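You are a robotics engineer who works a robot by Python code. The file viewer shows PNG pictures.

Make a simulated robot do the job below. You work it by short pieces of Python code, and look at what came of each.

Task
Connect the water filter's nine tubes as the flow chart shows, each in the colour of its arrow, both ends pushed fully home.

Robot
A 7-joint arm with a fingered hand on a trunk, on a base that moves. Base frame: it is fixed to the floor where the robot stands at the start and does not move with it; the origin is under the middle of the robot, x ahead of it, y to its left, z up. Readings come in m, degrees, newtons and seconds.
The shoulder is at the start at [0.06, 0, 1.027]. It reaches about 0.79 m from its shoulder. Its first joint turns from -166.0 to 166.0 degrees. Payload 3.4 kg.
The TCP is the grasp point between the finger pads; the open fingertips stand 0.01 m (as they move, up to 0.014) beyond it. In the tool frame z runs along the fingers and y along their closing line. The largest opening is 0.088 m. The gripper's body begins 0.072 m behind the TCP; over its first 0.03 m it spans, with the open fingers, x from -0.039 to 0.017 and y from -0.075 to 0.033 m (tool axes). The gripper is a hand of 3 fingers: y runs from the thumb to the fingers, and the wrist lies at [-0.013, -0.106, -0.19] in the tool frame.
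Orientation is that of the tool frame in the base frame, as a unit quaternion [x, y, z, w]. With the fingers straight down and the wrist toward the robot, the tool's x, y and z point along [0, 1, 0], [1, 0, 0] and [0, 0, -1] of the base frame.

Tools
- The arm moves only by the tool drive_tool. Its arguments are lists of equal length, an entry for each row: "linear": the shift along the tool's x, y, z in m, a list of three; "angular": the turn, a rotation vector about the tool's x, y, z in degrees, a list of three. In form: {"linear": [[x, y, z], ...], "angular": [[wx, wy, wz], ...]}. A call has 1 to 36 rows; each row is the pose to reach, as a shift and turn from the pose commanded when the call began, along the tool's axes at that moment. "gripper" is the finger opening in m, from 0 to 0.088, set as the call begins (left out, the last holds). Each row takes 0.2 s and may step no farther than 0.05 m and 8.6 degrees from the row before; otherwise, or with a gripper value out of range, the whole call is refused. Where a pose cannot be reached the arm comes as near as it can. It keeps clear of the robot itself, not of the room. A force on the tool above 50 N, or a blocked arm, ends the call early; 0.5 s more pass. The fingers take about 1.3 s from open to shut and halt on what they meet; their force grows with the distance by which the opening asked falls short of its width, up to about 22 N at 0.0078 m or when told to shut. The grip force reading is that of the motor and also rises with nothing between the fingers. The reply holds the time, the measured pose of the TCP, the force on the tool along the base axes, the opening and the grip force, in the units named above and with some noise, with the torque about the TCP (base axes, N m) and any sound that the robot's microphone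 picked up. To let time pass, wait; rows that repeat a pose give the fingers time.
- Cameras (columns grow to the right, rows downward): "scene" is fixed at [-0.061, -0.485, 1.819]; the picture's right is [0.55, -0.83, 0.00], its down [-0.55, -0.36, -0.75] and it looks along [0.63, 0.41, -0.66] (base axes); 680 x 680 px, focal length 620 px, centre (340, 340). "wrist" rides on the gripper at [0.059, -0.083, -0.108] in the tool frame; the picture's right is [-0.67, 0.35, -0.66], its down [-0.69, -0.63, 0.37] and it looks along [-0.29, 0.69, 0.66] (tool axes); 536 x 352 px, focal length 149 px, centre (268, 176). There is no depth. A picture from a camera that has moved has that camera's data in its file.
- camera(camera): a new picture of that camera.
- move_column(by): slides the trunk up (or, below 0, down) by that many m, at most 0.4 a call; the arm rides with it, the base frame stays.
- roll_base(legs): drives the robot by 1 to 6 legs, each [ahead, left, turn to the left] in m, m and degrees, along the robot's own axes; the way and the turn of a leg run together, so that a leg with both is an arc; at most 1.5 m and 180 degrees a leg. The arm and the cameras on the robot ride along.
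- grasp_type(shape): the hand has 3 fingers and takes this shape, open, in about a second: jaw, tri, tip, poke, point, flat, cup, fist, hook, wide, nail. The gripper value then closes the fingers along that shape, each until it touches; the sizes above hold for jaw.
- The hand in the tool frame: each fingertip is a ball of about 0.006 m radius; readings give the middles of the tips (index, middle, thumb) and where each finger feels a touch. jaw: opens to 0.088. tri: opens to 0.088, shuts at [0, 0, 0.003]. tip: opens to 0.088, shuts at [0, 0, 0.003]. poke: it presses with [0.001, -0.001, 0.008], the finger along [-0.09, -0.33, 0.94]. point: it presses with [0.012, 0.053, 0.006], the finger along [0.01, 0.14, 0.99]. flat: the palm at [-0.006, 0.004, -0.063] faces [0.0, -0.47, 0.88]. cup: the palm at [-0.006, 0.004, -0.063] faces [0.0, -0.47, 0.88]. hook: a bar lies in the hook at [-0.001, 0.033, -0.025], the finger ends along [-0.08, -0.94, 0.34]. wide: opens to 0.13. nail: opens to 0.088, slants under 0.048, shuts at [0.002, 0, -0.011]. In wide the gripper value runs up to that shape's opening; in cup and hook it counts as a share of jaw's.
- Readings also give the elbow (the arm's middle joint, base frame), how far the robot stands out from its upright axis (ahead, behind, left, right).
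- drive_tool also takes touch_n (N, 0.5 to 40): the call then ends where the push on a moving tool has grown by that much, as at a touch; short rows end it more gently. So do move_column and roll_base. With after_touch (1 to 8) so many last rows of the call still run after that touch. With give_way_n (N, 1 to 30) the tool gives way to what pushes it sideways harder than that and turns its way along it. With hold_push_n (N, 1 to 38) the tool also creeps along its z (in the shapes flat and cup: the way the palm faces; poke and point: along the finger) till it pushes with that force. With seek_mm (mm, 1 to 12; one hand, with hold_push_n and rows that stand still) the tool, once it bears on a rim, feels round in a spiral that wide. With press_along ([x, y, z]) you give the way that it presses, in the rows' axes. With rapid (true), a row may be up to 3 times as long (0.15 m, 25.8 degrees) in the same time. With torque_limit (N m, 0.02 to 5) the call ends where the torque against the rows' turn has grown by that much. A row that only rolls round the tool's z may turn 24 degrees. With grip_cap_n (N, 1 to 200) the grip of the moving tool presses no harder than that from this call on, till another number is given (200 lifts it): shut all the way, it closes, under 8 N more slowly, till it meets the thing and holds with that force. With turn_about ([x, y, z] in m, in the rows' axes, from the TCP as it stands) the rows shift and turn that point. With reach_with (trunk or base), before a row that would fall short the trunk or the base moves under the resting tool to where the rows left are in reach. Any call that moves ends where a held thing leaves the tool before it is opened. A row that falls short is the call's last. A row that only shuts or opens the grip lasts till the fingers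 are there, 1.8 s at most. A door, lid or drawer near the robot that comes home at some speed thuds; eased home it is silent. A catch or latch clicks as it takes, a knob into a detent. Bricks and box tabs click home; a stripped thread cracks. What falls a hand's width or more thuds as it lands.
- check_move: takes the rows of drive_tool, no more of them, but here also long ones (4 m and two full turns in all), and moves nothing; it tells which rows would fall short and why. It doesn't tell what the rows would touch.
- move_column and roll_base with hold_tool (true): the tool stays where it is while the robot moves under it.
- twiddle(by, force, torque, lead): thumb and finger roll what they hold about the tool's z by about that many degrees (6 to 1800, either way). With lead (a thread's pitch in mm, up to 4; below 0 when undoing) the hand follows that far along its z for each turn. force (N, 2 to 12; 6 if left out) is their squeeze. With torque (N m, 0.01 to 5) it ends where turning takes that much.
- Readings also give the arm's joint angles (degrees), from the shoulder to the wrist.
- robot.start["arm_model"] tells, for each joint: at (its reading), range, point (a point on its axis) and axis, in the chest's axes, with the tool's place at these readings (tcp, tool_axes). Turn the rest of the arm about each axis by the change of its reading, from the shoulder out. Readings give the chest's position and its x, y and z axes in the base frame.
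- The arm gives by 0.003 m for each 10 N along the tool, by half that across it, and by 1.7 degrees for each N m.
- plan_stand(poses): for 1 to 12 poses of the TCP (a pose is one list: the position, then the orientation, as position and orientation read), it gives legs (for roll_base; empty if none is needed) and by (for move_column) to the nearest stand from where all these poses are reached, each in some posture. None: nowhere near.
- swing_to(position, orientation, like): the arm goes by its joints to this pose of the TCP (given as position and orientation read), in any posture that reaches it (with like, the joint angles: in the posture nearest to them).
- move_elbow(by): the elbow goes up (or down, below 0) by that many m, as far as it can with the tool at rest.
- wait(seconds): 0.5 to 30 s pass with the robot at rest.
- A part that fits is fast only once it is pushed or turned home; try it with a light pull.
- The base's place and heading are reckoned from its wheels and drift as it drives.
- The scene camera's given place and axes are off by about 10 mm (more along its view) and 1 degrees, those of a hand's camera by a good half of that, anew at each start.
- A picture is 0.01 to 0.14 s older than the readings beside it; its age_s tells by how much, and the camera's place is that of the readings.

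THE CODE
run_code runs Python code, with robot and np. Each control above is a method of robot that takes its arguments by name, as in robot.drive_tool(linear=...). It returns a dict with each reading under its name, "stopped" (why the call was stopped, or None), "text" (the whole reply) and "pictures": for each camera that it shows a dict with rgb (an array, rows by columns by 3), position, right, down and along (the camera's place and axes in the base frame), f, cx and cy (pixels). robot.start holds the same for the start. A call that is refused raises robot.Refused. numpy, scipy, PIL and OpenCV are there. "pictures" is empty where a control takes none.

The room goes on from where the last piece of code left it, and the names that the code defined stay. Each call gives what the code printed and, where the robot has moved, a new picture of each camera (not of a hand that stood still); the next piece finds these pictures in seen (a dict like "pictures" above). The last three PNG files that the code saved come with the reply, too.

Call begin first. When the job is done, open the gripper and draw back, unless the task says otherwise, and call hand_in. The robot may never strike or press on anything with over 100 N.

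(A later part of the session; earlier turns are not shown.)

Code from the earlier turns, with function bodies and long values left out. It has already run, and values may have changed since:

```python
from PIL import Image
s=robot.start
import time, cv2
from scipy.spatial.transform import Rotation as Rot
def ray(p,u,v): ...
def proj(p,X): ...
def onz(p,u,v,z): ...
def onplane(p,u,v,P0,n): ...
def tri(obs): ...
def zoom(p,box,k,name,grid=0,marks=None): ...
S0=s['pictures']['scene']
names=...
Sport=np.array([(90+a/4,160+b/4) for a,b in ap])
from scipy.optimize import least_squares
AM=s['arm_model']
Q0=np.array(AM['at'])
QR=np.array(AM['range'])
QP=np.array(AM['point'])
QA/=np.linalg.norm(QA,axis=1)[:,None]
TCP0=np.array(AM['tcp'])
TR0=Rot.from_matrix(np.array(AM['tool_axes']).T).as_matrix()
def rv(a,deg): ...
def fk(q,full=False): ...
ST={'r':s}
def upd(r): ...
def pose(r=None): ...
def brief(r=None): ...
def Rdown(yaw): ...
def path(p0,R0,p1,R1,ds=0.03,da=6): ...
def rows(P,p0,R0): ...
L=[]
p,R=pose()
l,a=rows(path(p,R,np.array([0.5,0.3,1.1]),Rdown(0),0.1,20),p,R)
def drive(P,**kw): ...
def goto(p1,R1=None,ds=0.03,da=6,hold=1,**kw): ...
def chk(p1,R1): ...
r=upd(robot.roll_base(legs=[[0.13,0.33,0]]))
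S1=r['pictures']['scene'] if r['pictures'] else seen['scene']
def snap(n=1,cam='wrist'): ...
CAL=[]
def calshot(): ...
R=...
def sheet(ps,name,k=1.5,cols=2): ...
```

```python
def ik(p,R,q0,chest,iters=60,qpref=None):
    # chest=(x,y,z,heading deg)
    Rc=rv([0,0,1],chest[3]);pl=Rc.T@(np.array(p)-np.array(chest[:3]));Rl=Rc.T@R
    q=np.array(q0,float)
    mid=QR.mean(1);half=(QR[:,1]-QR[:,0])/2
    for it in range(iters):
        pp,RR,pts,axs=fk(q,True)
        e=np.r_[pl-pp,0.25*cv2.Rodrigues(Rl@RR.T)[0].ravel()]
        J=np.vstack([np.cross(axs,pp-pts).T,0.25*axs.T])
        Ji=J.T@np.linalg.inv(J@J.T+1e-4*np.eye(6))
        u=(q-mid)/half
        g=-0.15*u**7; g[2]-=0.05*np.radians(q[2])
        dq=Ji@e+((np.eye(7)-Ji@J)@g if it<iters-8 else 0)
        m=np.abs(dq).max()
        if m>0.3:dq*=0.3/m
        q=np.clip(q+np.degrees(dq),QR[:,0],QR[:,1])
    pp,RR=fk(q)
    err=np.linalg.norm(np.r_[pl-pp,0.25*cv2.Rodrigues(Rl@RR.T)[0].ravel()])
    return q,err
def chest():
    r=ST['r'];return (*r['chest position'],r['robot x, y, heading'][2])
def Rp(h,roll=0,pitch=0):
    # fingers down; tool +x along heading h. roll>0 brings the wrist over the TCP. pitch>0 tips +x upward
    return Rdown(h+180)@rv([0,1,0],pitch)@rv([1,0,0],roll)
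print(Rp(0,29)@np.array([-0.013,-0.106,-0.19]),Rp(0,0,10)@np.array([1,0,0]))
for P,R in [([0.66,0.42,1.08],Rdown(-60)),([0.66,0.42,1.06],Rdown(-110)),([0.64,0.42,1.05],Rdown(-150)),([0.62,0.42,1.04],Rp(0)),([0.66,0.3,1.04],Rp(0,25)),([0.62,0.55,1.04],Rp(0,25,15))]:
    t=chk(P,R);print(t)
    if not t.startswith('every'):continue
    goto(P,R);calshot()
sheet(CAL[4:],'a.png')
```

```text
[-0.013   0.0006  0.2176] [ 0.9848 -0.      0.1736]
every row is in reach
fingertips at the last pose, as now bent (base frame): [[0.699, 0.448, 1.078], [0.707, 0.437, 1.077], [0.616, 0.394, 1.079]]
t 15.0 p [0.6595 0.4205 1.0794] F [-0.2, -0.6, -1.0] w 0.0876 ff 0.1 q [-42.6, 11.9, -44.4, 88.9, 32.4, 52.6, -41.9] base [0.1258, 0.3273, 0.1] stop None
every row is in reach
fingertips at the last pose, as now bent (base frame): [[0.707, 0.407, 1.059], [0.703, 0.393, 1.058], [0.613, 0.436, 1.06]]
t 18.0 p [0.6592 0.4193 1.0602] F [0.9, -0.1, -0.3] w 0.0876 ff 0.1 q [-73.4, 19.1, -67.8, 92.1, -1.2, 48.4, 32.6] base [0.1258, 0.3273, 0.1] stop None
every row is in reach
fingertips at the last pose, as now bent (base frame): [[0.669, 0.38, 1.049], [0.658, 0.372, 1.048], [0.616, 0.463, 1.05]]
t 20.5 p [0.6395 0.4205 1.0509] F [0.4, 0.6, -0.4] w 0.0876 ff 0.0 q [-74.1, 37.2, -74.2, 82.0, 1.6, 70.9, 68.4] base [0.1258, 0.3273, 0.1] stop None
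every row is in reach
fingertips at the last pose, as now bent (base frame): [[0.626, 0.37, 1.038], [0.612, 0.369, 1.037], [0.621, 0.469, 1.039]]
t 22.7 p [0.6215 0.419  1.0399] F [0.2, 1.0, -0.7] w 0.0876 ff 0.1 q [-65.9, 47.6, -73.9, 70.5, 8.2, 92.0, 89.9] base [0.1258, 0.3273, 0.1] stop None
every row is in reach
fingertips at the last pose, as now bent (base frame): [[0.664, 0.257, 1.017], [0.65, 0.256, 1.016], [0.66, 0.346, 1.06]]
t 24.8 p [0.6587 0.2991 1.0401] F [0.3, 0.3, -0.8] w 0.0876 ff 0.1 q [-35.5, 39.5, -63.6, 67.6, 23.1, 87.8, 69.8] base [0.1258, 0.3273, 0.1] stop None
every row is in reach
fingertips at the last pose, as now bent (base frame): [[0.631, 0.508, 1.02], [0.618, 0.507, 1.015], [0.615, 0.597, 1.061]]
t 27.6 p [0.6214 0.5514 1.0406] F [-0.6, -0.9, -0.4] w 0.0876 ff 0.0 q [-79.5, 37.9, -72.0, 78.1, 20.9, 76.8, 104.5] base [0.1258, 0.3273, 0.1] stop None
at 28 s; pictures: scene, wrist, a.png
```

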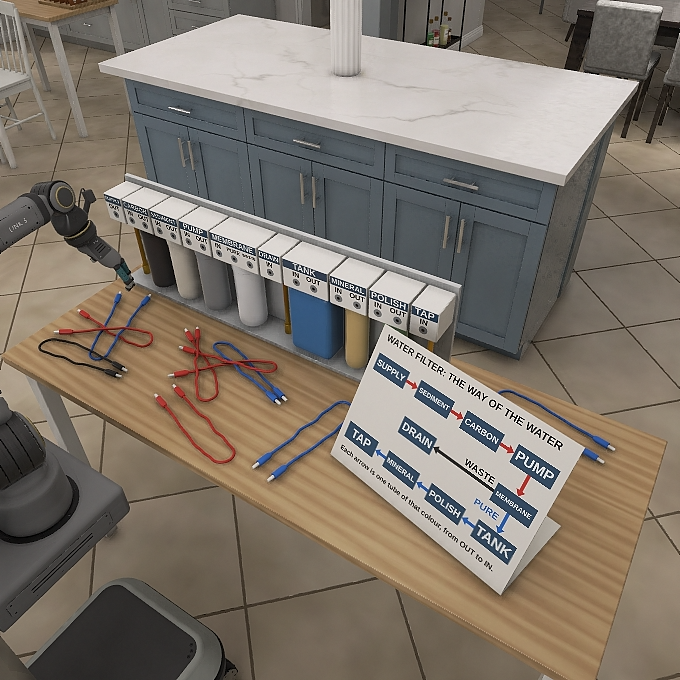

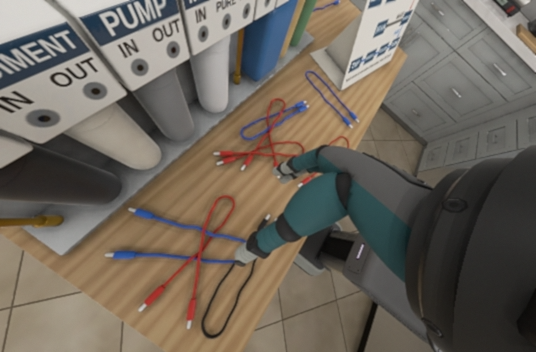

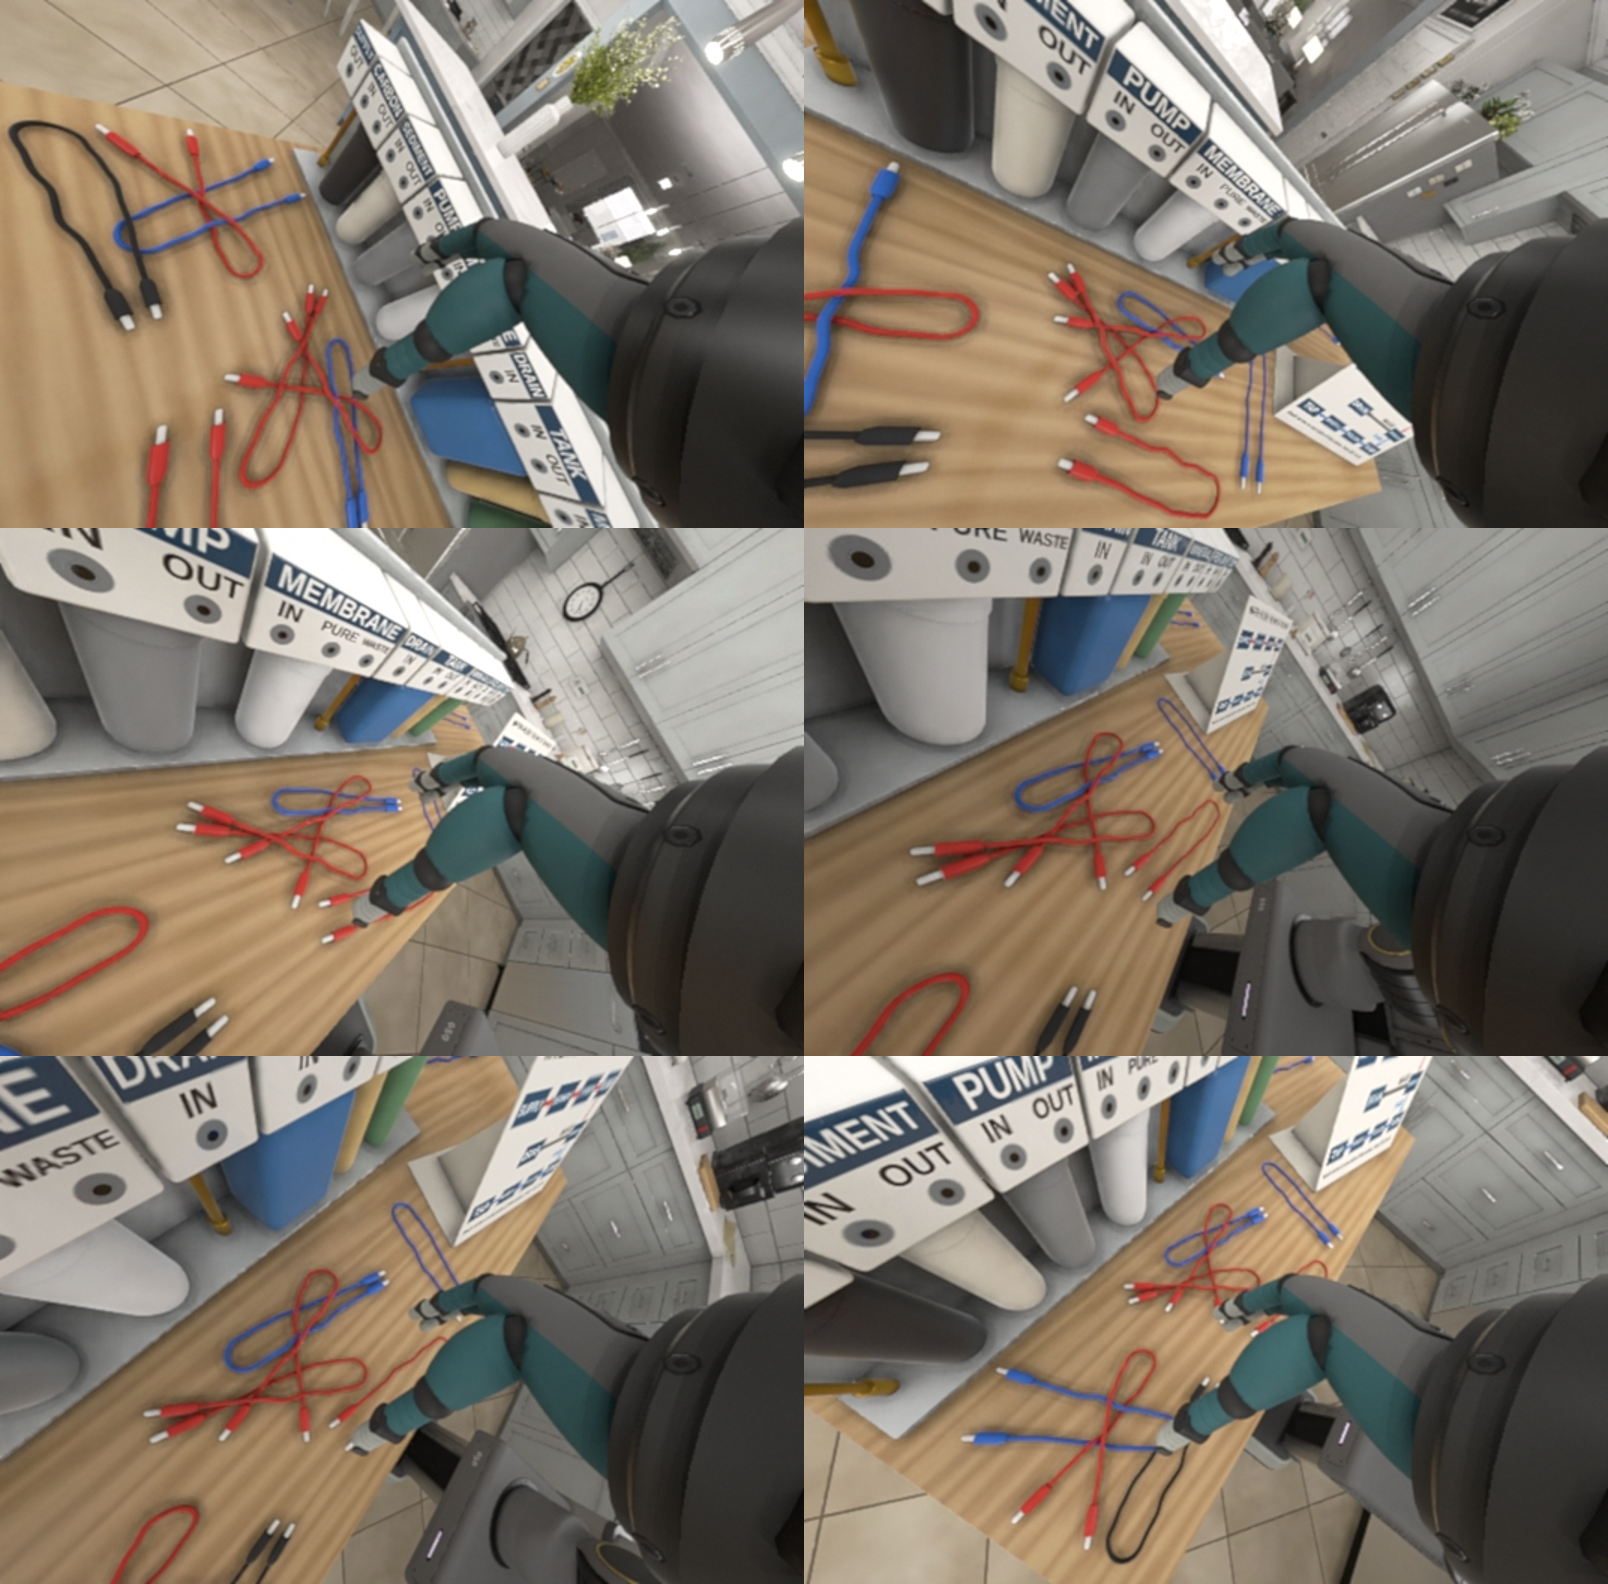

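```python
k=1.5
man={4:{'SUP_O':(349,70),'CAR_I':(364,102),'CAR_O':(376,131),'SED_I':(390,156),'SED_O':(403,183),'PUM_I':(418,213),'DRAIN':(497,376),'TNK_I':(523,431),'TNK_O':(539,465),'MIN_I':(567,518)},
5:{'SED_I':(991-804,22),'SED_O':(1058-804,76),'PUM_I':(1115-804,120),'PUM_O':(1157-804,153),'MEM_I':(1193-804,182),'PURE':(1221-804,204),'WASTE':(1245-804,223)},
6:{'PUM_I':(82,571-528),'PUM_O':(202,609-528),'MEM_I':(282,635-528),'PURE':(331,650-528),'WASTE':(366,661-528),'DRAIN':(398,670-528)},
7:{'MEM_I':(860-804,559-528),'PURE':(973-804,567-528),'WASTE':(1040-804,571-528),'DRAIN':(1095-804,575-528),'TNK_I':(1138-804,577-528)},
8:{'WASTE':(101,1190-1056),'DRAIN':(212,1136-1056),'TNK_I':(307,1089-1056)},
9:{'SED_I':(869-804,1234-1056),'SED_O':(947-804,1193-1056),'PUM_I':(1014-804,1157-1056),'PUM_O':(1064-804,1131-1056),'MEM_I':(1109-804,1107-1056),'PURE':(1143-804,1088-1056)}}
for n in names:
    ob=[(CAL[i],m[n][0]/k,m[n][1]/k) for i,m in man.items() if n in m]
    if len(ob)>1:
        X,rs=tri(ob);print(n,X,np.round(rs,1).tolist())
for c in CAL:
    p,R=c['tool'];print(R.T@(c['position']-p),R.T@c['along'],R.T@c['right'])
```

```text
SED_I [0.8289 0.6177 1.0175] [[0.4, -0.3], [-1.1, 1.7], [-1.2, -1.3]]
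SED_O [0.8274 0.5705 1.0185] [[0.2, -0.2], [-0.7, 1.1], [-0.9, -1.2]]
PUM_I [0.8261 0.5196 1.0203] [[-0.0, -0.1], [-0.4, 1.0], [-1.1, -0.4], [-0.6, -1.6]]
PUM_O [0.826  0.4734 1.0203] [[-0.8, 0.7], [-0.7, -0.4], [-0.3, -1.8]]
MEM_I [0.8255 0.423  1.0199] [[-0.4, 1.0], [-0.6, -0.4], [-3.9, -1.6], [0.6, -1.4]]
PURE [0.8263 0.3765 1.0193] [[-0.5, 0.9], [-0.6, -0.4], [-3.2, -2.0], [1.2, -1.2]]
WASTE [0.8235 0.3322 1.0215] [[-0.5, 0.6], [0.4, -0.2], [-0.7, -1.2], [-0.8, -0.1]]
DRAIN [0.8239 0.2758 1.0222] [[-1.3, 0.9], [0.9, 0.2], [-0.9, -2.2], [-2.8, -0.6]]
TNK_I [0.8233 0.2046 1.0231] [[-1.5, 0.3], [0.7, -1.6], [-1.3, -0.9]]
[ 0.0598 -0.0823 -0.1083] [-0.2844  0.6942  0.6612] [-0.6701  0.3493 -0.655 ]
[ 0.0595 -0.0826 -0.1072] [-0.2863  0.6941  0.6605] [-0.669   0.3487 -0.6564]
[ 0.0586 -0.0826 -0.1079] [-0.2848  0.6951  0.66  ] [-0.67    0.3482 -0.6558]
[ 0.0574 -0.0806 -0.1085] [-0.2816  0.6945  0.6621] [-0.6709  0.3508 -0.6534]
[ 0.0589 -0.0823 -0.1099] [-0.2868  0.6932  0.6612] [-0.6695  0.3486 -0.6559]
[ 0.0607 -0.0824 -0.1107] [-0.287   0.6947  0.6594] [-0.6694  0.3469 -0.6569]
[ 0.0593 -0.0838 -0.1084] [-0.2852  0.694   0.6611] [-0.6697  0.3491 -0.6555]
[ 0.0593 -0.0834 -0.1065] [-0.2877  0.6938  0.6603] [-0.6699  0.3469 -0.6564]
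[ 0.0592 -0.0837 -0.1073] [-0.2845  0.6941  0.6613] [-0.6713  0.3481 -0.6543]
[ 0.059  -0.0842 -0.1072] [-0.2847  0.6952  0.6601] [-0.6707  0.3476 -0.6554]
at 28 s; pictures: none, as the robot has not moved
```

```python
TT=[];CC=[]
for i in range(8):
    upd(robot.wait(seconds=0.5));c=snap();p,R=pose()
    pf,Rf=fk(ST['r']['joint angles'])
    print(p,c['position'],c['along'],pf,ST['r']['chest position'],R.T@(c['position']-p))
```

```text
[0.6214 0.5513 1.0406] [0.6443 0.5816 1.1842] [-0.045  -0.3467 -0.9369] [0.4931 0.222  0.0134] [0.1275, 0.3276, 1.0268] [ 0.0591 -0.0841 -0.1072]
[0.6214 0.5513 1.0406] [0.6443 0.5816 1.1842] [-0.045  -0.3467 -0.9369] [0.4931 0.222  0.0134] [0.1275, 0.3276, 1.0268] [ 0.0591 -0.0841 -0.1072]
[0.6214 0.5513 1.0406] [0.6443 0.5816 1.1842] [-0.045  -0.3467 -0.9369] [0.4931 0.222  0.0134] [0.1275, 0.3276, 1.0268] [ 0.0591 -0.0841 -0.1072]
[0.6214 0.5513 1.0406] [0.6443 0.5816 1.1842] [-0.045  -0.3467 -0.9369] [0.4931 0.222  0.0134] [0.1275, 0.3276, 1.0268] [ 0.0591 -0.0841 -0.1072]
[0.6214 0.5513 1.0406] [0.6443 0.5816 1.1842] [-0.045  -0.3467 -0.9369] [0.4931 0.222  0.0134] [0.1275, 0.3276, 1.0268] [ 0.0591 -0.0841 -0.1072]
[0.6214 0.5513 1.0406] [0.6443 0.5816 1.1842] [-0.045  -0.3467 -0.9369] [0.4931 0.222  0.0134] [0.1275, 0.3276, 1.0268] [ 0.0591 -0.0841 -0.1072]
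[0.6214 0.5513 1.0406] [0.6443 0.5816 1.1842] [-0.045  -0.3467 -0.9369] [0.4931 0.222  0.0134] [0.1275, 0.3276, 1.0268] [ 0.0591 -0.0841 -0.1072]
[0.6214 0.5513 1.0406] [0.6443 0.5816 1.1842] [-0.045  -0.3467 -0.9369] [0.4931 0.222  0.0134] [0.1275, 0.3276, 1.0268] [ 0.0591 -0.0841 -0.1072]
at 32 s; pictures: scene, wrist
```

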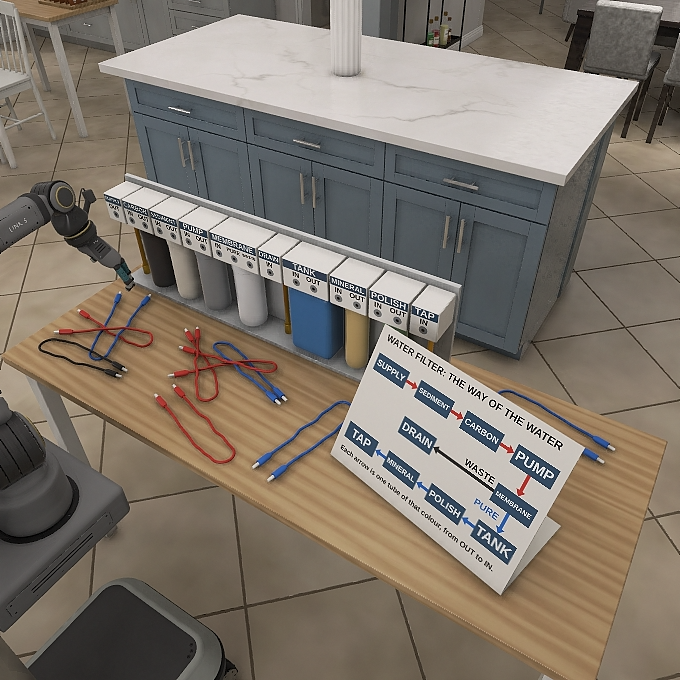

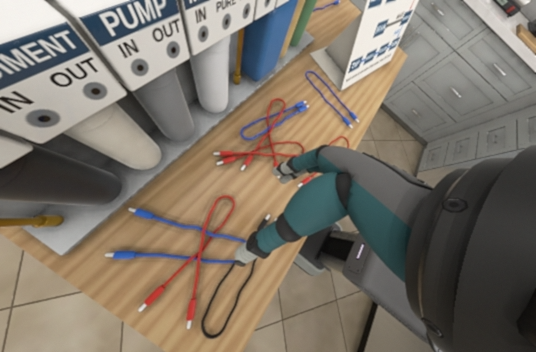

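```python
def camR(c): 
    M=np.array([c['right'],c['down'],c['along']]).T
    return Rot.from_matrix(M).as_matrix()
MT0=np.mean([c['tool'][1].T@(c['position']-c['tool'][0]) for c in CAL],0)
MR0=Rot.from_matrix([c['tool'][1].T@camR(c) for c in CAL]).mean().as_matrix()
print(MT0,MR0)
ch=np.array([0.1272,0.3276,1.0268])
for c in CAL:
    pf,Rf=fk(c['q']);p,R=c['tool']
    Rc=camR(c)@MR0.T;pc=c['position']-Rc@MT0
    print((p-pf-ch)*1000,(pc-pf-ch)*1000,np.degrees(Rot.from_matrix(R@Rf.T).as_rotvec()),np.degrees(Rot.from_matrix(Rc@Rf.T).as_rotvec()))
def rect(c,P0,ex,ey,hw,hh,res):
    xs=np.arange(-hw,hw+res/2,res);ys=np.arange(-hh,hh+res/2,res)
    G=np.array(P0)+xs[None,:,None]*np.array(ex)+ys[:,None,None]*np.array(ey)
    uv=proj(c,G).astype(np.float32)-0.5
    ok=((G-c['position'])@c['along']>0.01)
    uv[~ok]=-100
    return cv2.remap(c['rgb'],uv[...,0],uv[...,1],cv2.INTER_CUBIC,borderValue=(0,0,0))
sheet([rect(CAL[i],[0.826,0.36,1.03],[0,-1,0],[0,0,-1],0.45,0.05,0.0006) for i in range(10)],'a.png',1,1)
```

```text
[ 0.0592 -0.0828 -0.1082] [[-0.67   -0.6853 -0.2853]
 [ 0.3484 -0.6297  0.6943]
 [-0.6555  0.3658  0.6607]]
[-0.1584  0.8519 -0.0359] [0.3395 1.5689 0.0098] [-0.1039 -0.0482  0.0336] [-0.076  -0.0179  0.0772]
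[-0.1114  0.8025  0.1067] [-0.0999  1.0443 -0.8342] [-0.0818  0.0107  0.131 ] [-0.1652 -0.0316  0.1347]
[ 0.0082  0.8725 -0.8091] [ 0.4683  1.214  -0.9832] [-0.0819 -0.1224  0.0886] [-0.0209 -0.1119  0.1231]
[ 0.0865 -0.4272 -0.2658] [ 1.2892  1.8013 -0.1728] [-0.1031 -0.188  -0.0097] [-0.1505 -0.0276  0.1445]
[ 0.2436  1.7805 -1.2881] [0.7817 1.488  0.356 ] [-0.0243 -0.2114  0.0932] [-0.1251 -0.186   0.0406]
[ 0.0425  1.4495 -0.9307] [0.9209 2.4578 1.7766] [-0.1025 -0.0459  0.1249] [-0.2065 -0.0808  0.0618]
[-0.1917  1.4304  0.5902] [-0.6356  2.3989  0.7753] [-0.0895 -0.0539  0.1298] [-0.0674 -0.0158  0.1562]
[0.121  1.0611 0.1936] [-0.0927  1.8202 -1.4389] [-0.0403 -0.0907  0.0975] [-0.0458 -0.0147 -0.0238]
[-0.1572  1.4056  0.6593] [0.0578 2.6989 0.1431] [ 0.004  -0.1306  0.1646] [ 0.0072 -0.2055  0.0999]
[1.1407 1.8435 0.4082] [1.1816 3.3561 0.1038] [ 0.0849 -0.1393  0.1122] [ 0.0164 -0.1897  0.0712]
at 32 s; pictures: a.png
```

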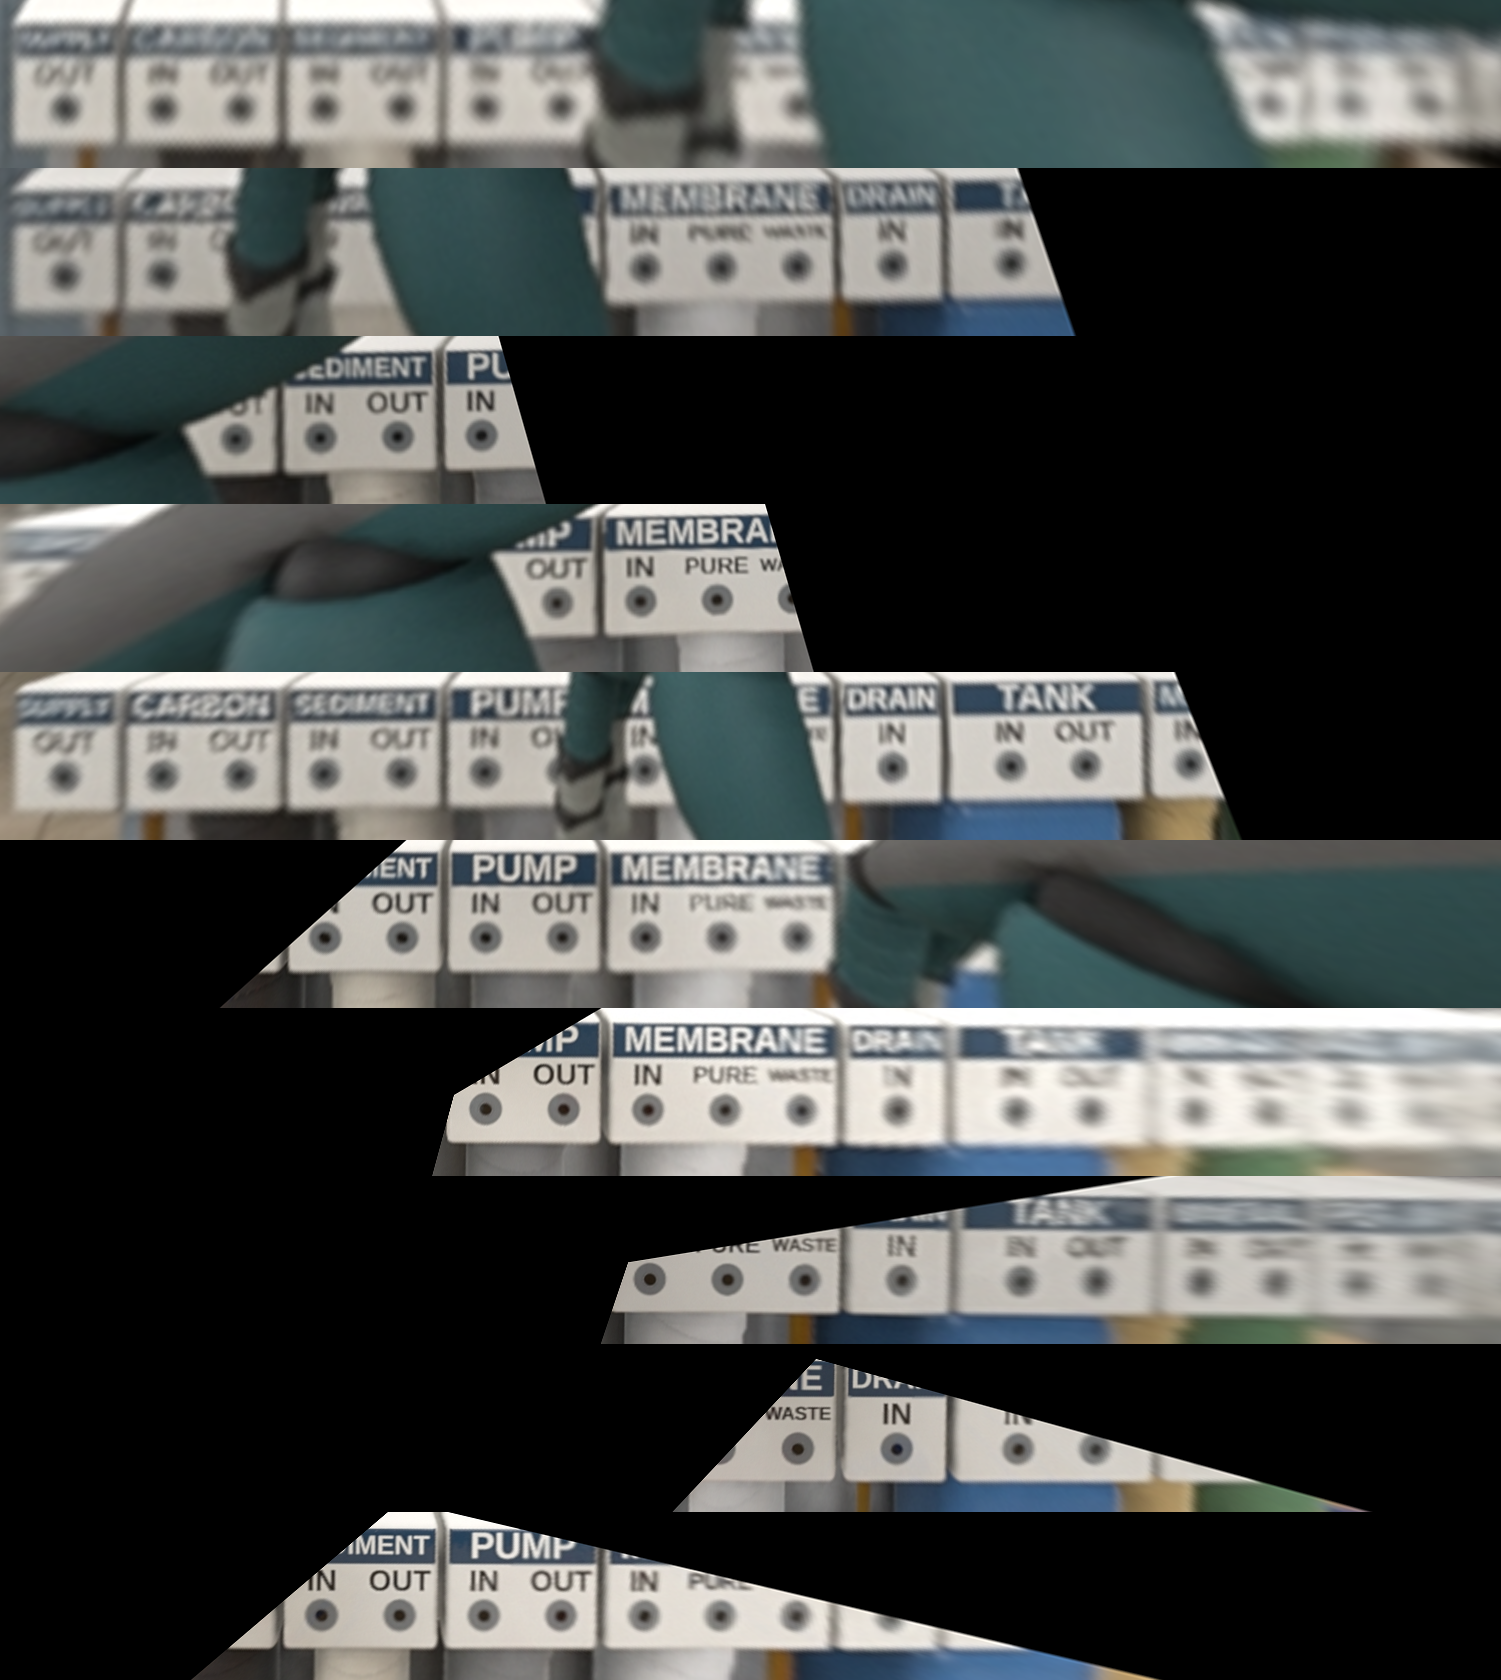

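```python
res=0.0005
yy,xx=np.mgrid[-26:27,-26:27]*res;rr=np.hypot(xx,yy)
TPL=cv2.GaussianBlur(np.where(rr<0.0036,0.1,np.where(rr<0.0095,0.5,1.0)).astype(np.float32),(0,0),2)
def findport(c,P,search=0.012,ey=np.array([0,-1,0.])):
    ez=np.array([0,0,-1.])
    im=rect(c,P,ey,ez,search+26*res,search+26*res,res)
    g=im.astype(np.float32).mean(2)
    M=cv2.matchTemplate(g,TPL,cv2.TM_CCOEFF_NORMED)
    j,i=np.unravel_index(M.argmax(),M.shape)
    if not(0<i<M.shape[1]-1 and 0<j<M.shape[0]-1):return None
    if g[j:j+53,i:i+53].min()<3:return None
    di=(M[j,i-1]-M[j,i+1])/(2*(M[j,i-1]-2*M[j,i]+M[j,i+1]));dj=(M[j-1,i]-M[j+1,i])/(2*(M[j-1,i]-2*M[j,i]+M[j+1,i]))
    X=np.array(P)+ey*((i+di)*res-search)+ez*((j+dj)*res-search)
    return proj(c,X),M[j,i],X
px=[65,162,240,324,401,484,562,645,721,797,893,1012,1087,1190,1266,1349,1425,1520]
PY0=0.36+0.45-np.array(px)*0.0006
PORT=np.array([[0.826,y,1.019] for y in PY0])
def detect(c,PORT,th=0.88,search=0.012):
    out={}
    for n,P in enumerate(PORT):
        if (P-c['position'])@c['along']<0.03:continue
        u=proj(c,P)
        if not(4<u[0]<c['rgb'].shape[1]-4 and 4<u[1]<c['rgb'].shape[0]-4):continue
        f=findport(c,P,search)
        if f and f[1]>th:out[n]=f
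    return out
OBS=[detect(c,PORT) for c in CAL]
for o in OBS:print({names[n]:round(float(f[1]),2) for n,f in o.items()})
def toolest(c):
    p,R=c['tool'];Rc=camR(c)@MR0.T;pc=c['position']-Rc@MT0
    return 0.6*p+0.4*pc,Rot.from_matrix([R,Rc]).mean().as_matrix()
def mkcam(c,p,R,MT,MR,f=None):
    d=dict(c);Rc=R@MR;d['position']=p+R@MT;d['right'],d['down'],d['along']=Rc.T
    if f:d['f']=f
    return d
def BA(CAL,OBS,usek=True):
    n=len(CAL);T=[toolest(c) for c in CAL]
    def unpack(x):
        MT=MT0+x[:3];MR=MR0@cv2.Rodrigues(x[3:6])[0]
        ys=x[12:30];P=np.c_[x[8]+x[9]*(ys-0.36),ys,x[10]+x[11]*(ys-0.36)]
        return MT,MR,P
    def fun(x):
        MT,MR,P=unpack(x);rs=[]
        for i,c in enumerate(CAL):
            d=x[30+6*i:36+6*i]
            cc=mkcam(c,T[i][0]+d[:3],cv2.Rodrigues(d[3:])[0]@T[i][1],MT,MR,c['f']*(1+x[6]))
            for k,f in OBS[i].items():
                u=proj(cc,P[k])-[268,176];u=u*(1+x[7]*(u@u)/149**2)+[268,176]
                rs+=list((u-f[0])/0.15)
            rs+=list(d[:3]/0.0005)+list(d[3:]/0.001)
        rs+=list(x[:3]/0.006)+list(x[3:6]/0.012)+[x[6]/(0.01 if usek else 1e-5),x[7]/(0.01 if usek else 1e-5)]+list((x[12:30]-PY0)/0.05)
        return np.array(rs)
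    x0=np.zeros(30+6*n);x0[8]=0.826;x0[10]=1.019;x0[12:30]=PY0
    so=least_squares(fun,x0,x_scale=1e-3,loss='soft_l1')
    cov=np.linalg.inv(so.jac.T@so.jac);sd=np.sqrt(np.diag(cov))
    print('rms',np.sqrt(np.mean(so.fun**2)));print(so.x[:12]);print(sd[:12]);print(np.diff(so.x[12:30]));print(so.x[30:].reshape(-1,6)*1000)
    return unpack(so.x)
BA(CAL,OBS)
MT,MR,P1=BA(CAL,OBS,False)
print(P1)
```

```text
{'SUP_O': 0.97, 'CAR_I': 0.97, 'CAR_O': 0.97, 'SED_I': 0.97, 'SED_O': 0.97, 'PUM_I': 0.96, 'PUM_O': 0.96, 'MIN_O': 0.89, 'POL_I': 0.94, 'POL_O': 0.88, 'TAP': 0.9}
{'SUP_O': 0.97, 'CAR_I': 0.97, 'MEM_I': 0.98, 'PURE': 0.98, 'WASTE': 0.98, 'DRAIN': 0.98, 'TNK_I': 0.98}
{'CAR_O': 0.99, 'SED_I': 1.0, 'SED_O': 1.0, 'PUM_I': 1.0}
{'PUM_O': 0.99, 'MEM_I': 1.0, 'PURE': 0.99}
{'SUP_O': 0.98, 'CAR_I': 0.98, 'CAR_O': 0.98, 'SED_I': 0.99, 'SED_O': 0.99, 'PUM_I': 0.99, 'DRAIN': 0.99, 'TNK_I': 0.99, 'TNK_O': 0.99}
{'SED_O': 1.0, 'PUM_I': 0.99, 'PUM_O': 1.0, 'MEM_I': 0.99, 'PURE': 0.99, 'WASTE': 0.98}
{'PUM_O': 0.99, 'MEM_I': 0.99, 'PURE': 1.0, 'WASTE': 0.99, 'DRAIN': 0.98, 'TNK_I': 0.97, 'TNK_O': 0.97, 'MIN_I': 0.97, 'MIN_O': 0.93, 'POL_I': 0.93}
{'PURE': 0.99, 'WASTE': 0.99, 'DRAIN': 0.99, 'TNK_I': 0.98, 'TNK_O': 0.97, 'MIN_I': 0.97, 'MIN_O': 0.97, 'POL_I': 0.95, 'POL_O': 0.88, 'TAP': 0.89}
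{'WASTE': 0.99, 'DRAIN': 0.99, 'TNK_I': 0.99}
{'SED_I': 0.99, 'SED_O': 0.99, 'PUM_I': 1.0, 'PUM_O': 1.0, 'MEM_I': 0.99, 'PURE': 0.99}
rms 0.36748204339571694
[ 0.0017 -0.0032 -0.001   0.007   0.0099  0.0042 -0.     -0.0007  0.8256 -0.0066  1.0236  0.0002]
[0.0005 0.0005 0.0012 0.0014 0.0013 0.0017 0.0019 0.0009 0.0006 0.0027 0.0012 0.0012]
[-0.058  -0.0462 -0.05   -0.0462 -0.05   -0.0461 -0.0501 -0.0461 -0.046  -0.0581 -0.0721 -0.046  -0.064  -0.0463 -0.0495 -0.0464 -0.0557]
[[-0.1713 -0.0845 -0.2244  0.0001  0.5081  0.2065]
 [ 0.0015  0.0409 -0.2493 -0.0599  0.2511 -0.2297]
 [ 0.2065  0.4556  0.8377  0.0222 -0.398   0.2662]
 [-0.2826  0.3264 -0.1187  0.1384  0.1037  0.1742]
 [-0.144  -0.4166  0.1838  0.1764 -0.0815 -0.3544]
 [-0.2526 -0.2542 -0.043   0.0881  0.0633 -0.271 ]
 [ 0.1239 -0.2868 -0.1417  0.0209  0.0888 -0.0799]
 [ 0.0432  0.3873 -0.1663 -0.3233  0.1248  0.0297]
 [ 0.939  -0.0181  0.0267  0.0286 -0.0465  0.063 ]
 [-0.0251 -0.0572  0.2914 -0.341  -0.2092 -0.0137]]
rms 0.3744849108957574
[ 0.0018 -0.0032 -0.001   0.0068  0.0098  0.0043  0.     -0.      0.8256 -0.0063  1.0235  0.0001]
[0.0004 0.0004 0.0012 0.0014 0.0012 0.0018 0.     0.     0.0006 0.0026 0.0012 0.0012]
[-0.058  -0.0462 -0.05   -0.0462 -0.05   -0.0461 -0.0501 -0.0461 -0.046  -0.0581 -0.072  -0.046  -0.0639 -0.0462 -0.0495 -0.0463 -0.0556]
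[[-0.1282 -0.0933 -0.2095 -0.0125  0.4411  0.2672]
 [-0.019   0.0595 -0.206  -0.1495  0.2229 -0.3263]
 [ 0.1974  0.4218  0.8449  0.0021 -0.3984  0.2701]
 [-0.2981  0.3119 -0.1345  0.1324  0.1145  0.1722]
 [-0.1069 -0.4239  0.1707  0.2001 -0.0818 -0.3621]
 [-0.2816 -0.2651 -0.0408  0.1255  0.0652 -0.2633]
 [ 0.1025 -0.284  -0.1408  0.0126  0.0903 -0.0292]
 [ 0.0558  0.4192 -0.1614 -0.4576  0.1199  0.1151]
 [ 0.9649 -0.0184 -0.0304  0.0943 -0.0083  0.0164]
 [-0.0342 -0.0498  0.3414 -0.2839 -0.2344 -0.0692]]
[[ 0.823   0.7699  1.0235]
 [ 0.8234  0.7119  1.0235]
 [ 0.8237  0.6657  1.0235]
 [ 0.824   0.6157  1.0235]
 [ 0.8243  0.5695  1.0235]
 [ 0.8246  0.5196  1.0235]
 [ 0.8249  0.4735  1.0235]
 [ 0.8252  0.4234  1.0235]
 [ 0.8255  0.3773  1.0235]
 [ 0.8258  0.3313  1.0235]
 [ 0.8261  0.2732  1.0235]
 [ 0.8266  0.2012  1.0235]
 [ 0.8269  0.1552  1.0235]
 [ 0.8273  0.0912  1.0235]
 [ 0.8275  0.045   1.0235]
 [ 0.8279 -0.0045  1.0235]
 [ 0.8281 -0.0508  1.0235]
 [ 0.8285 -0.1064  1.0235]]
at 32 s; pictures: none, as the robot has not moved
```

```python
sp=[0.058,0.046,0.05,0.046,0.05,0.046,0.05,0.046,0.046,0.058,0.072,0.046,0.064,0.046,0.05,0.046,0.056]
YW=0.7695-np.r_[0,np.cumsum(sp)]
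PW=np.c_[np.full(18,0.825),YW,np.full(18,1.0235)]
PN={n:PW[i] for i,n in enumerate(names)}
# world -> robot frame: Xr = Rz(yaw)@Xw + t
def fitT(A,B):
    a=A-A.mean(0);b=B-B.mean(0)
    yaw=np.degrees(np.arctan2((a[:,0]*b[:,1]-a[:,1]*b[:,0]).sum(),(a[:,:2]*b[:,:2]).sum()))
    return yaw,B.mean(0)-rv([0,0,1],yaw)@A.mean(0)
WT={};WT['yaw'],WT['t']=fitT(PW,P1);print(WT)
def w2r(p,R=None):
    Z=rv([0,0,1],WT['yaw']);q=np.asarray(p,float)@Z.T+WT['t']
    return q if R is None else (q,Z@R)
def r2w(p,R=None):
    Z=rv([0,0,1],WT['yaw']);q=(np.asarray(p,float)-WT['t'])@Z
    return q if R is None else (q,Z.T@R)
def wcam(c):
    p,R=r2w(*toolest(c));d=mkcam(c,p,R,MT,MR);d['toolw']=(p,R);return d
def tcam(c):
    return mkcam(c,np.zeros(3),np.eye(3),MT,MR)
def wpose(): return r2w(*pose())
from PIL import ImageDraw
def ortho(c,z,x0=0.38,x1=0.9,y0=-0.1,y1=0.92,res=0.001,grid=0.05):
    im=Image.fromarray(rect(c,[(x0+x1)/2,(y0+y1)/2,z],[0,-1,0],[-1,0,0],(y1-y0)/2,(x1-x0)/2,res))
    d=ImageDraw.Draw(im)
    if grid:
        for y in np.arange(np.ceil(y0/grid),y1/grid)*grid:
            d.text(((y1-y)/res+2,2),'%.2f'%y,fill=(255,255,0))
            for x in np.arange(np.ceil(x0/grid),x1/grid)*grid:
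                X=(y1-y)/res;Y=(x1-x)/res;d.ellipse([X-1,Y-1,X+1,Y+1],fill=(0,255,0))
        for x in np.arange(np.ceil(x0/grid),x1/grid)*grid:d.text((2,(x1-x)/res-5),'%.2f'%x,fill=(255,255,0))
    return np.array(im)
CW=[wcam(c) for c in CAL]
# plane sweep for the height of the tubes
def redness(im):
    f=im.astype(np.float32)+3;return np.clip(f[...,0]/(f[...,1]+f[...,2])-1.1,0,0.8)
for z in np.arange(0.78,0.816,0.004):
    A=[redness(ortho(CW[i],z,0.56,0.76,0.25,0.48,0.001,0)) for i in (3,4,5,6,7,8)]
    print(round(z,3),np.corrcoef([a.ravel() for a in A]).mean())
sheet([ortho(CW[i],0.8) for i in (4,5,9)],'a.png',1,1)
```

```text
{'yaw': np.float64(0.35908264780249927), 't': array([ 0.0028, -0.0052,  0.    ])}
0.78 0.4302017594013099
0.784 0.46872487906184823
0.788 0.5167766364300594
0.792 0.575338242250922
0.796 0.6453504373035821
0.8 0.7260334075401492
0.804 0.8067742580622367
0.808 0.8569819572438967
0.812 0.8436125264893205
at 32 s; pictures: a.png
```

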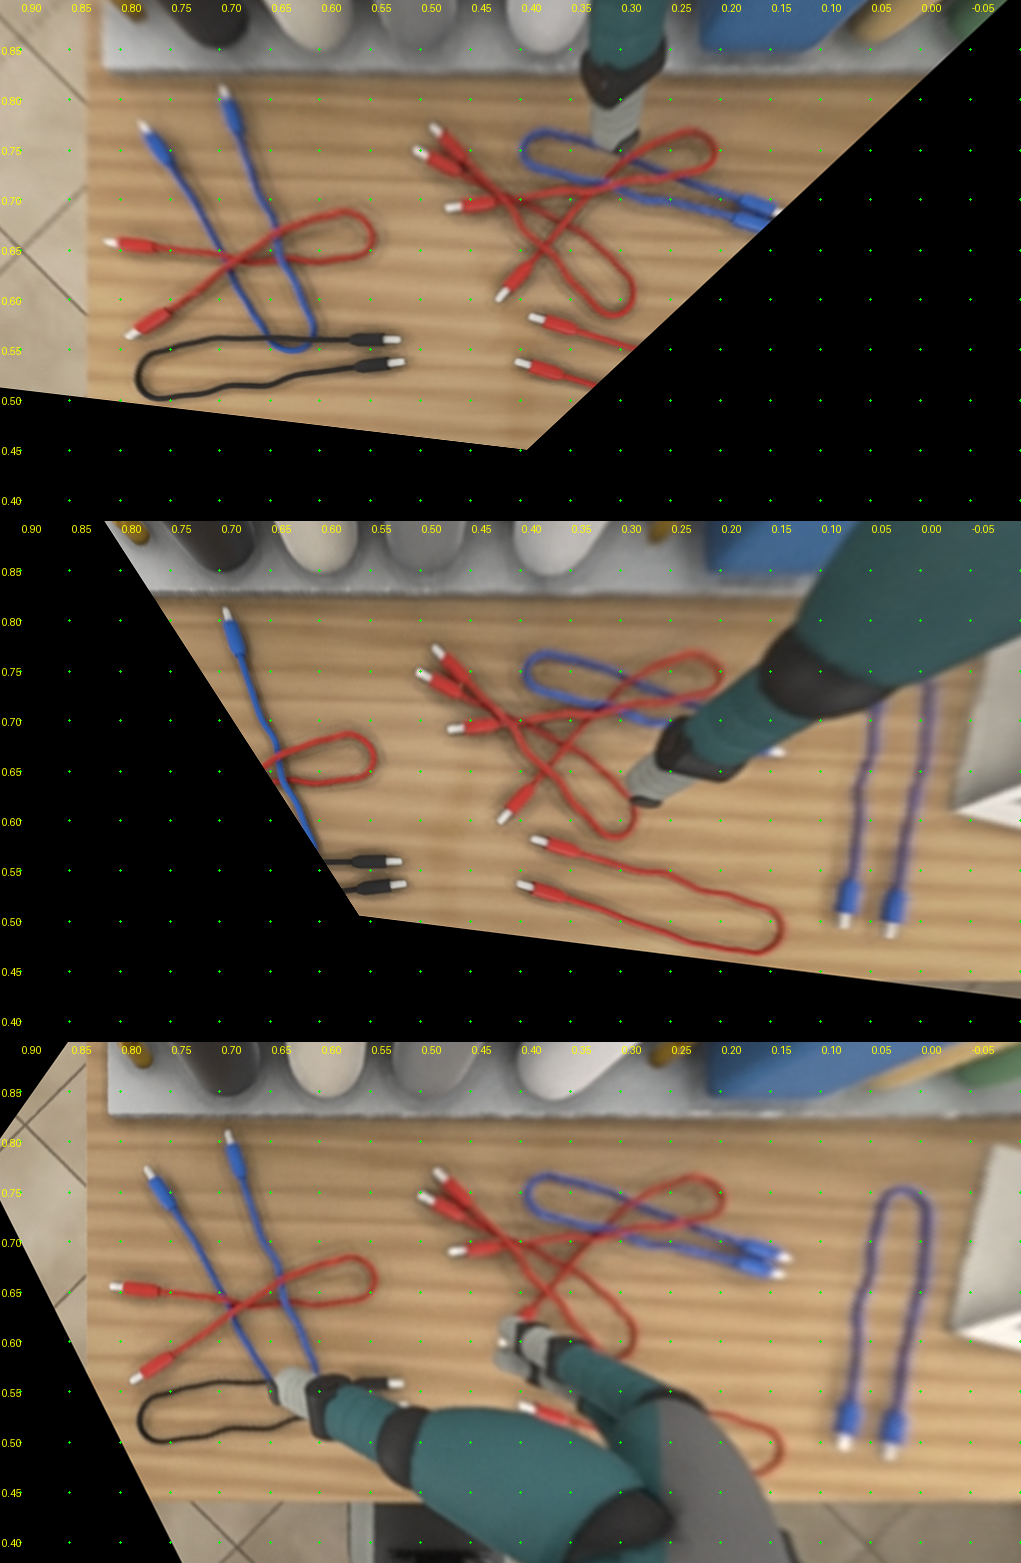

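```python
def stemc(c,P,rad=0.014):
    im=rect(c,P,[0,-1,0],[-1,0,0],rad,rad,0.0005).astype(np.float32)
    w=im[...,2]-0.0*im[...,0];w=np.minimum(im[...,2],im[...,0])
    w=np.clip(w-(np.median(w)+w.max())/2,0,None)
    ys,xs=np.mgrid[:w.shape[0],:w.shape[1]]
    X=np.array(P)+np.array([-( (ys*w).sum()/w.sum()*0.0005-rad),-((xs*w).sum()/w.sum()*0.0005-rad),0])
    return proj(c,X)
tips={'blkA':((0.56,0.528),(124.5,370),(2,3,4,5)),'blkB':((0.537,0.525),(119,376),(2,3,4,5)),'r1a':((0.535,0.398),(156,395),(3,4,5,7,8)),'r1b':((0.582,0.385),(174,386),(3,4,5,6,7)),
'r2a':((0.603,0.42),(170,375.5),(2,3,4,5,6,7,8)),'r4a':((0.563,0.787),(56,332),(1,4,9,2)),'r4b':((0.655,0.805),(83,311),(1,4,9,2)),'b3a':((0.497,0.077),(255.5,465.5),(0,1,5,9)),'b3b':((0.488,0.03),(271,478.5),(0,1,5,9)),'r2b':((0.69,0.467),(181,347),(4,5,6,7,8))}
TP={}
for n,(xy,uv,vs) in tips.items():
    ob=[(CW[i],*stemc(CW[i],[*xy,0.809])) for i in vs]
    X,rs=tri(ob);TP[n]=X;print(n,X,np.abs(rs).max().round(2))
Sc=snap(4,'scene')
def scam(x):
    d=dict(Sc);d['position']=S0['position']+x[:3];d['right'],d['down'],d['along']=(cv2.Rodrigues(x[3:6])[0]@camR(S0)).T;return d
A=np.r_[PW,[TP[n] for n in tips]];U=np.r_[Sport,[tips[n][1] for n in tips]]
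for it in range(2):
    so=least_squares(lambda x:np.r_[(proj(scam(x),A)-U).ravel()/0.3,x[:3]/0.02,x[3:]/0.02],np.zeros(6),x_scale=1e-2,loss='soft_l1')
    SW=scam(so.x);print(so.x,np.abs(proj(SW,A)-U).mean(0),np.abs(proj(SW,A)-U).max(0))
    U=np.array([findport(SW,P)[0] for P in PW]+[stemc(SW,TP[n]) for n in tips])
def scene(n=1):
    d=dict(SW);d['rgb']=snap(n,'scene')['rgb'];return d
print('leg foot',onz(SW,106,535,0),onz(SW,116,529,0),onz(SW,98,535,0))
Image.fromarray(ortho(SW,0.809,0.38,1.1,-0.7,0.92)).save('a.png')
zoom(CW[7],(260,200,420,352),6,'b.png',20);zoom(CW[9],(260,200,420,352),6,'c.png',20)
```

```text
blkA [0.5605 0.5254 0.8091] 0.53
blkB [0.5384 0.5209 0.8104] 0.85
r1a [0.5375 0.3985 0.8106] 0.51
r1b [0.5813 0.385  0.8103] 0.4
r2a [0.6035 0.4188 0.8104] 0.76
r4a [0.5656 0.779  0.8102] 0.32
r4b [0.6551 0.7998 0.809 ] 0.32
code13:7: RuntimeWarning: invalid value encountered in scalar divide
  X=np.array(P)+np.array([-( (ys*w).sum()/w.sum()*0.0005-rad),-((xs*w).sum()/w.sum()*0.0005-rad),0])
b3a [nan nan nan] nan
b3b [nan nan nan] nan
r2b [0.6894 0.4666 0.8112] 0.34
Traceback (most recent call last):
  File "code13", line 20, in <module>
    so=least_squares(lambda x:np.r_[(proj(scam(x),A)-U).ravel()/0.3,x[:3]/0.02,x[3:]/0.02],np.zeros(6),x_scale=1e-2,loss='soft_l1')
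ValueError: Residuals are not finite in the initial point.
at 32 s; pictures: none, as the robot has not moved
```

```python
for n in ('b3a','b3b'):
    xy,uv,vs=tips[n]
    ob=[(CW[i],*stemc(CW[i],[*xy,0.809])) for i in (0,5,9)]
    X,rs=tri(ob);TP[n]=X;print(n,X,np.abs(rs).max().round(2))
A=np.r_[PW,[TP[n] for n in tips]];U=np.r_[Sport,[tips[n][1] for n in tips]]
for it in range(2):
    so=least_squares(lambda x:np.r_[(proj(scam(x),A)-U).ravel()/0.3,x[:3]/0.02,x[3:]/0.02],np.zeros(6),x_scale=1e-2,loss='soft_l1')
    SW=scam(so.x);print(so.x,np.abs(proj(SW,A)-U).mean(0),np.abs(proj(SW,A)-U).max(0))
    U=np.array([findport(SW,P)[0] for P in PW]+[stemc(SW,TP[n]) for n in tips])
def scene(n=1):
    d=dict(SW);d['rgb']=snap(n,'scene')['rgb'];return d
print('leg foot',onz(SW,106,535,0),onz(SW,116,529,0),onz(SW,98,535,0))
Image.fromarray(ortho(SW,0.809,0.38,1.1,-0.7,0.92)).save('a.png')
sheet([np.array(zoom(CW[7],(230,200,420,352),4,None,20)),np.array(zoom(CW[9],(230,200,420,352),4,None,20)),np.array(zoom(SW,(0,440,190,592),4,None,20)),np.array(zoom(CW[3],(0,0,190,152),4,None,20))],'b.png',1)
```

```text
b3a [0.5039 0.0884 0.8107] 0.17
b3b [0.4945 0.0405 0.8088] 0.35
[ 0.0063  0.0004 -0.0025  0.0111  0.0028 -0.0149] [0.3099 0.1878] [3.8725 0.907 ]
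Traceback (most recent call last):
  File "code14", line 10, in <module>
    U=np.array([findport(SW,P)[0] for P in PW]+[stemc(SW,TP[n]) for n in tips])
                ~~~~~~~~~~~~~~^^^
TypeError: 'NoneType' object is not subscriptable
at 32 s; pictures: none, as the robot has not moved
```

```python
SW['rgb']=S0['rgb']
U=np.array([(findport(SW,P,0.006) or [Sport[i]])[0] for i,P in enumerate(PW)]+[stemc(SW,TP[n]) for n in tips])
so=least_squares(lambda x:np.r_[(proj(scam(x),A)-U).ravel()/0.3,x[:3]/0.02,x[3:]/0.02],np.zeros(6),x_scale=1e-2,loss='soft_l1')
SW=scam(so.x);print(so.x,np.abs(proj(SW,A)-U).mean(0),np.abs(proj(SW,A)-U).max(0))
def scene(n=1):
    d=dict(SW);d['rgb']=snap(n,'scene')['rgb'];return d
print('leg foot',onz(SW,106,535,0),onz(SW,116,529,0),onz(SW,98,535,0))
Image.fromarray(ortho(SW,0.809,0.38,1.1,-0.7,0.92)).save('a.png')
sheet([np.array(zoom(CW[7],(230,200,420,352),4,None,20)),np.array(zoom(CW[9],(230,200,420,352),4,None,20)),np.array(zoom(SW,(0,440,190,592),4,None,20)),np.array(zoom(CW[3],(0,0,190,152),4,None,20))],'b.png',1)
```

```text
[-0.0003  0.0029 -0.0008  0.0088  0.0001 -0.0177] [0.2893 0.2185] [2.3747 2.0696]
leg foot [0.4694 0.7848 0.    ] [0.5026 0.774  0.    ] [0.4553 0.8072 0.    ]
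at 32 s; pictures: a.png, b.png
```

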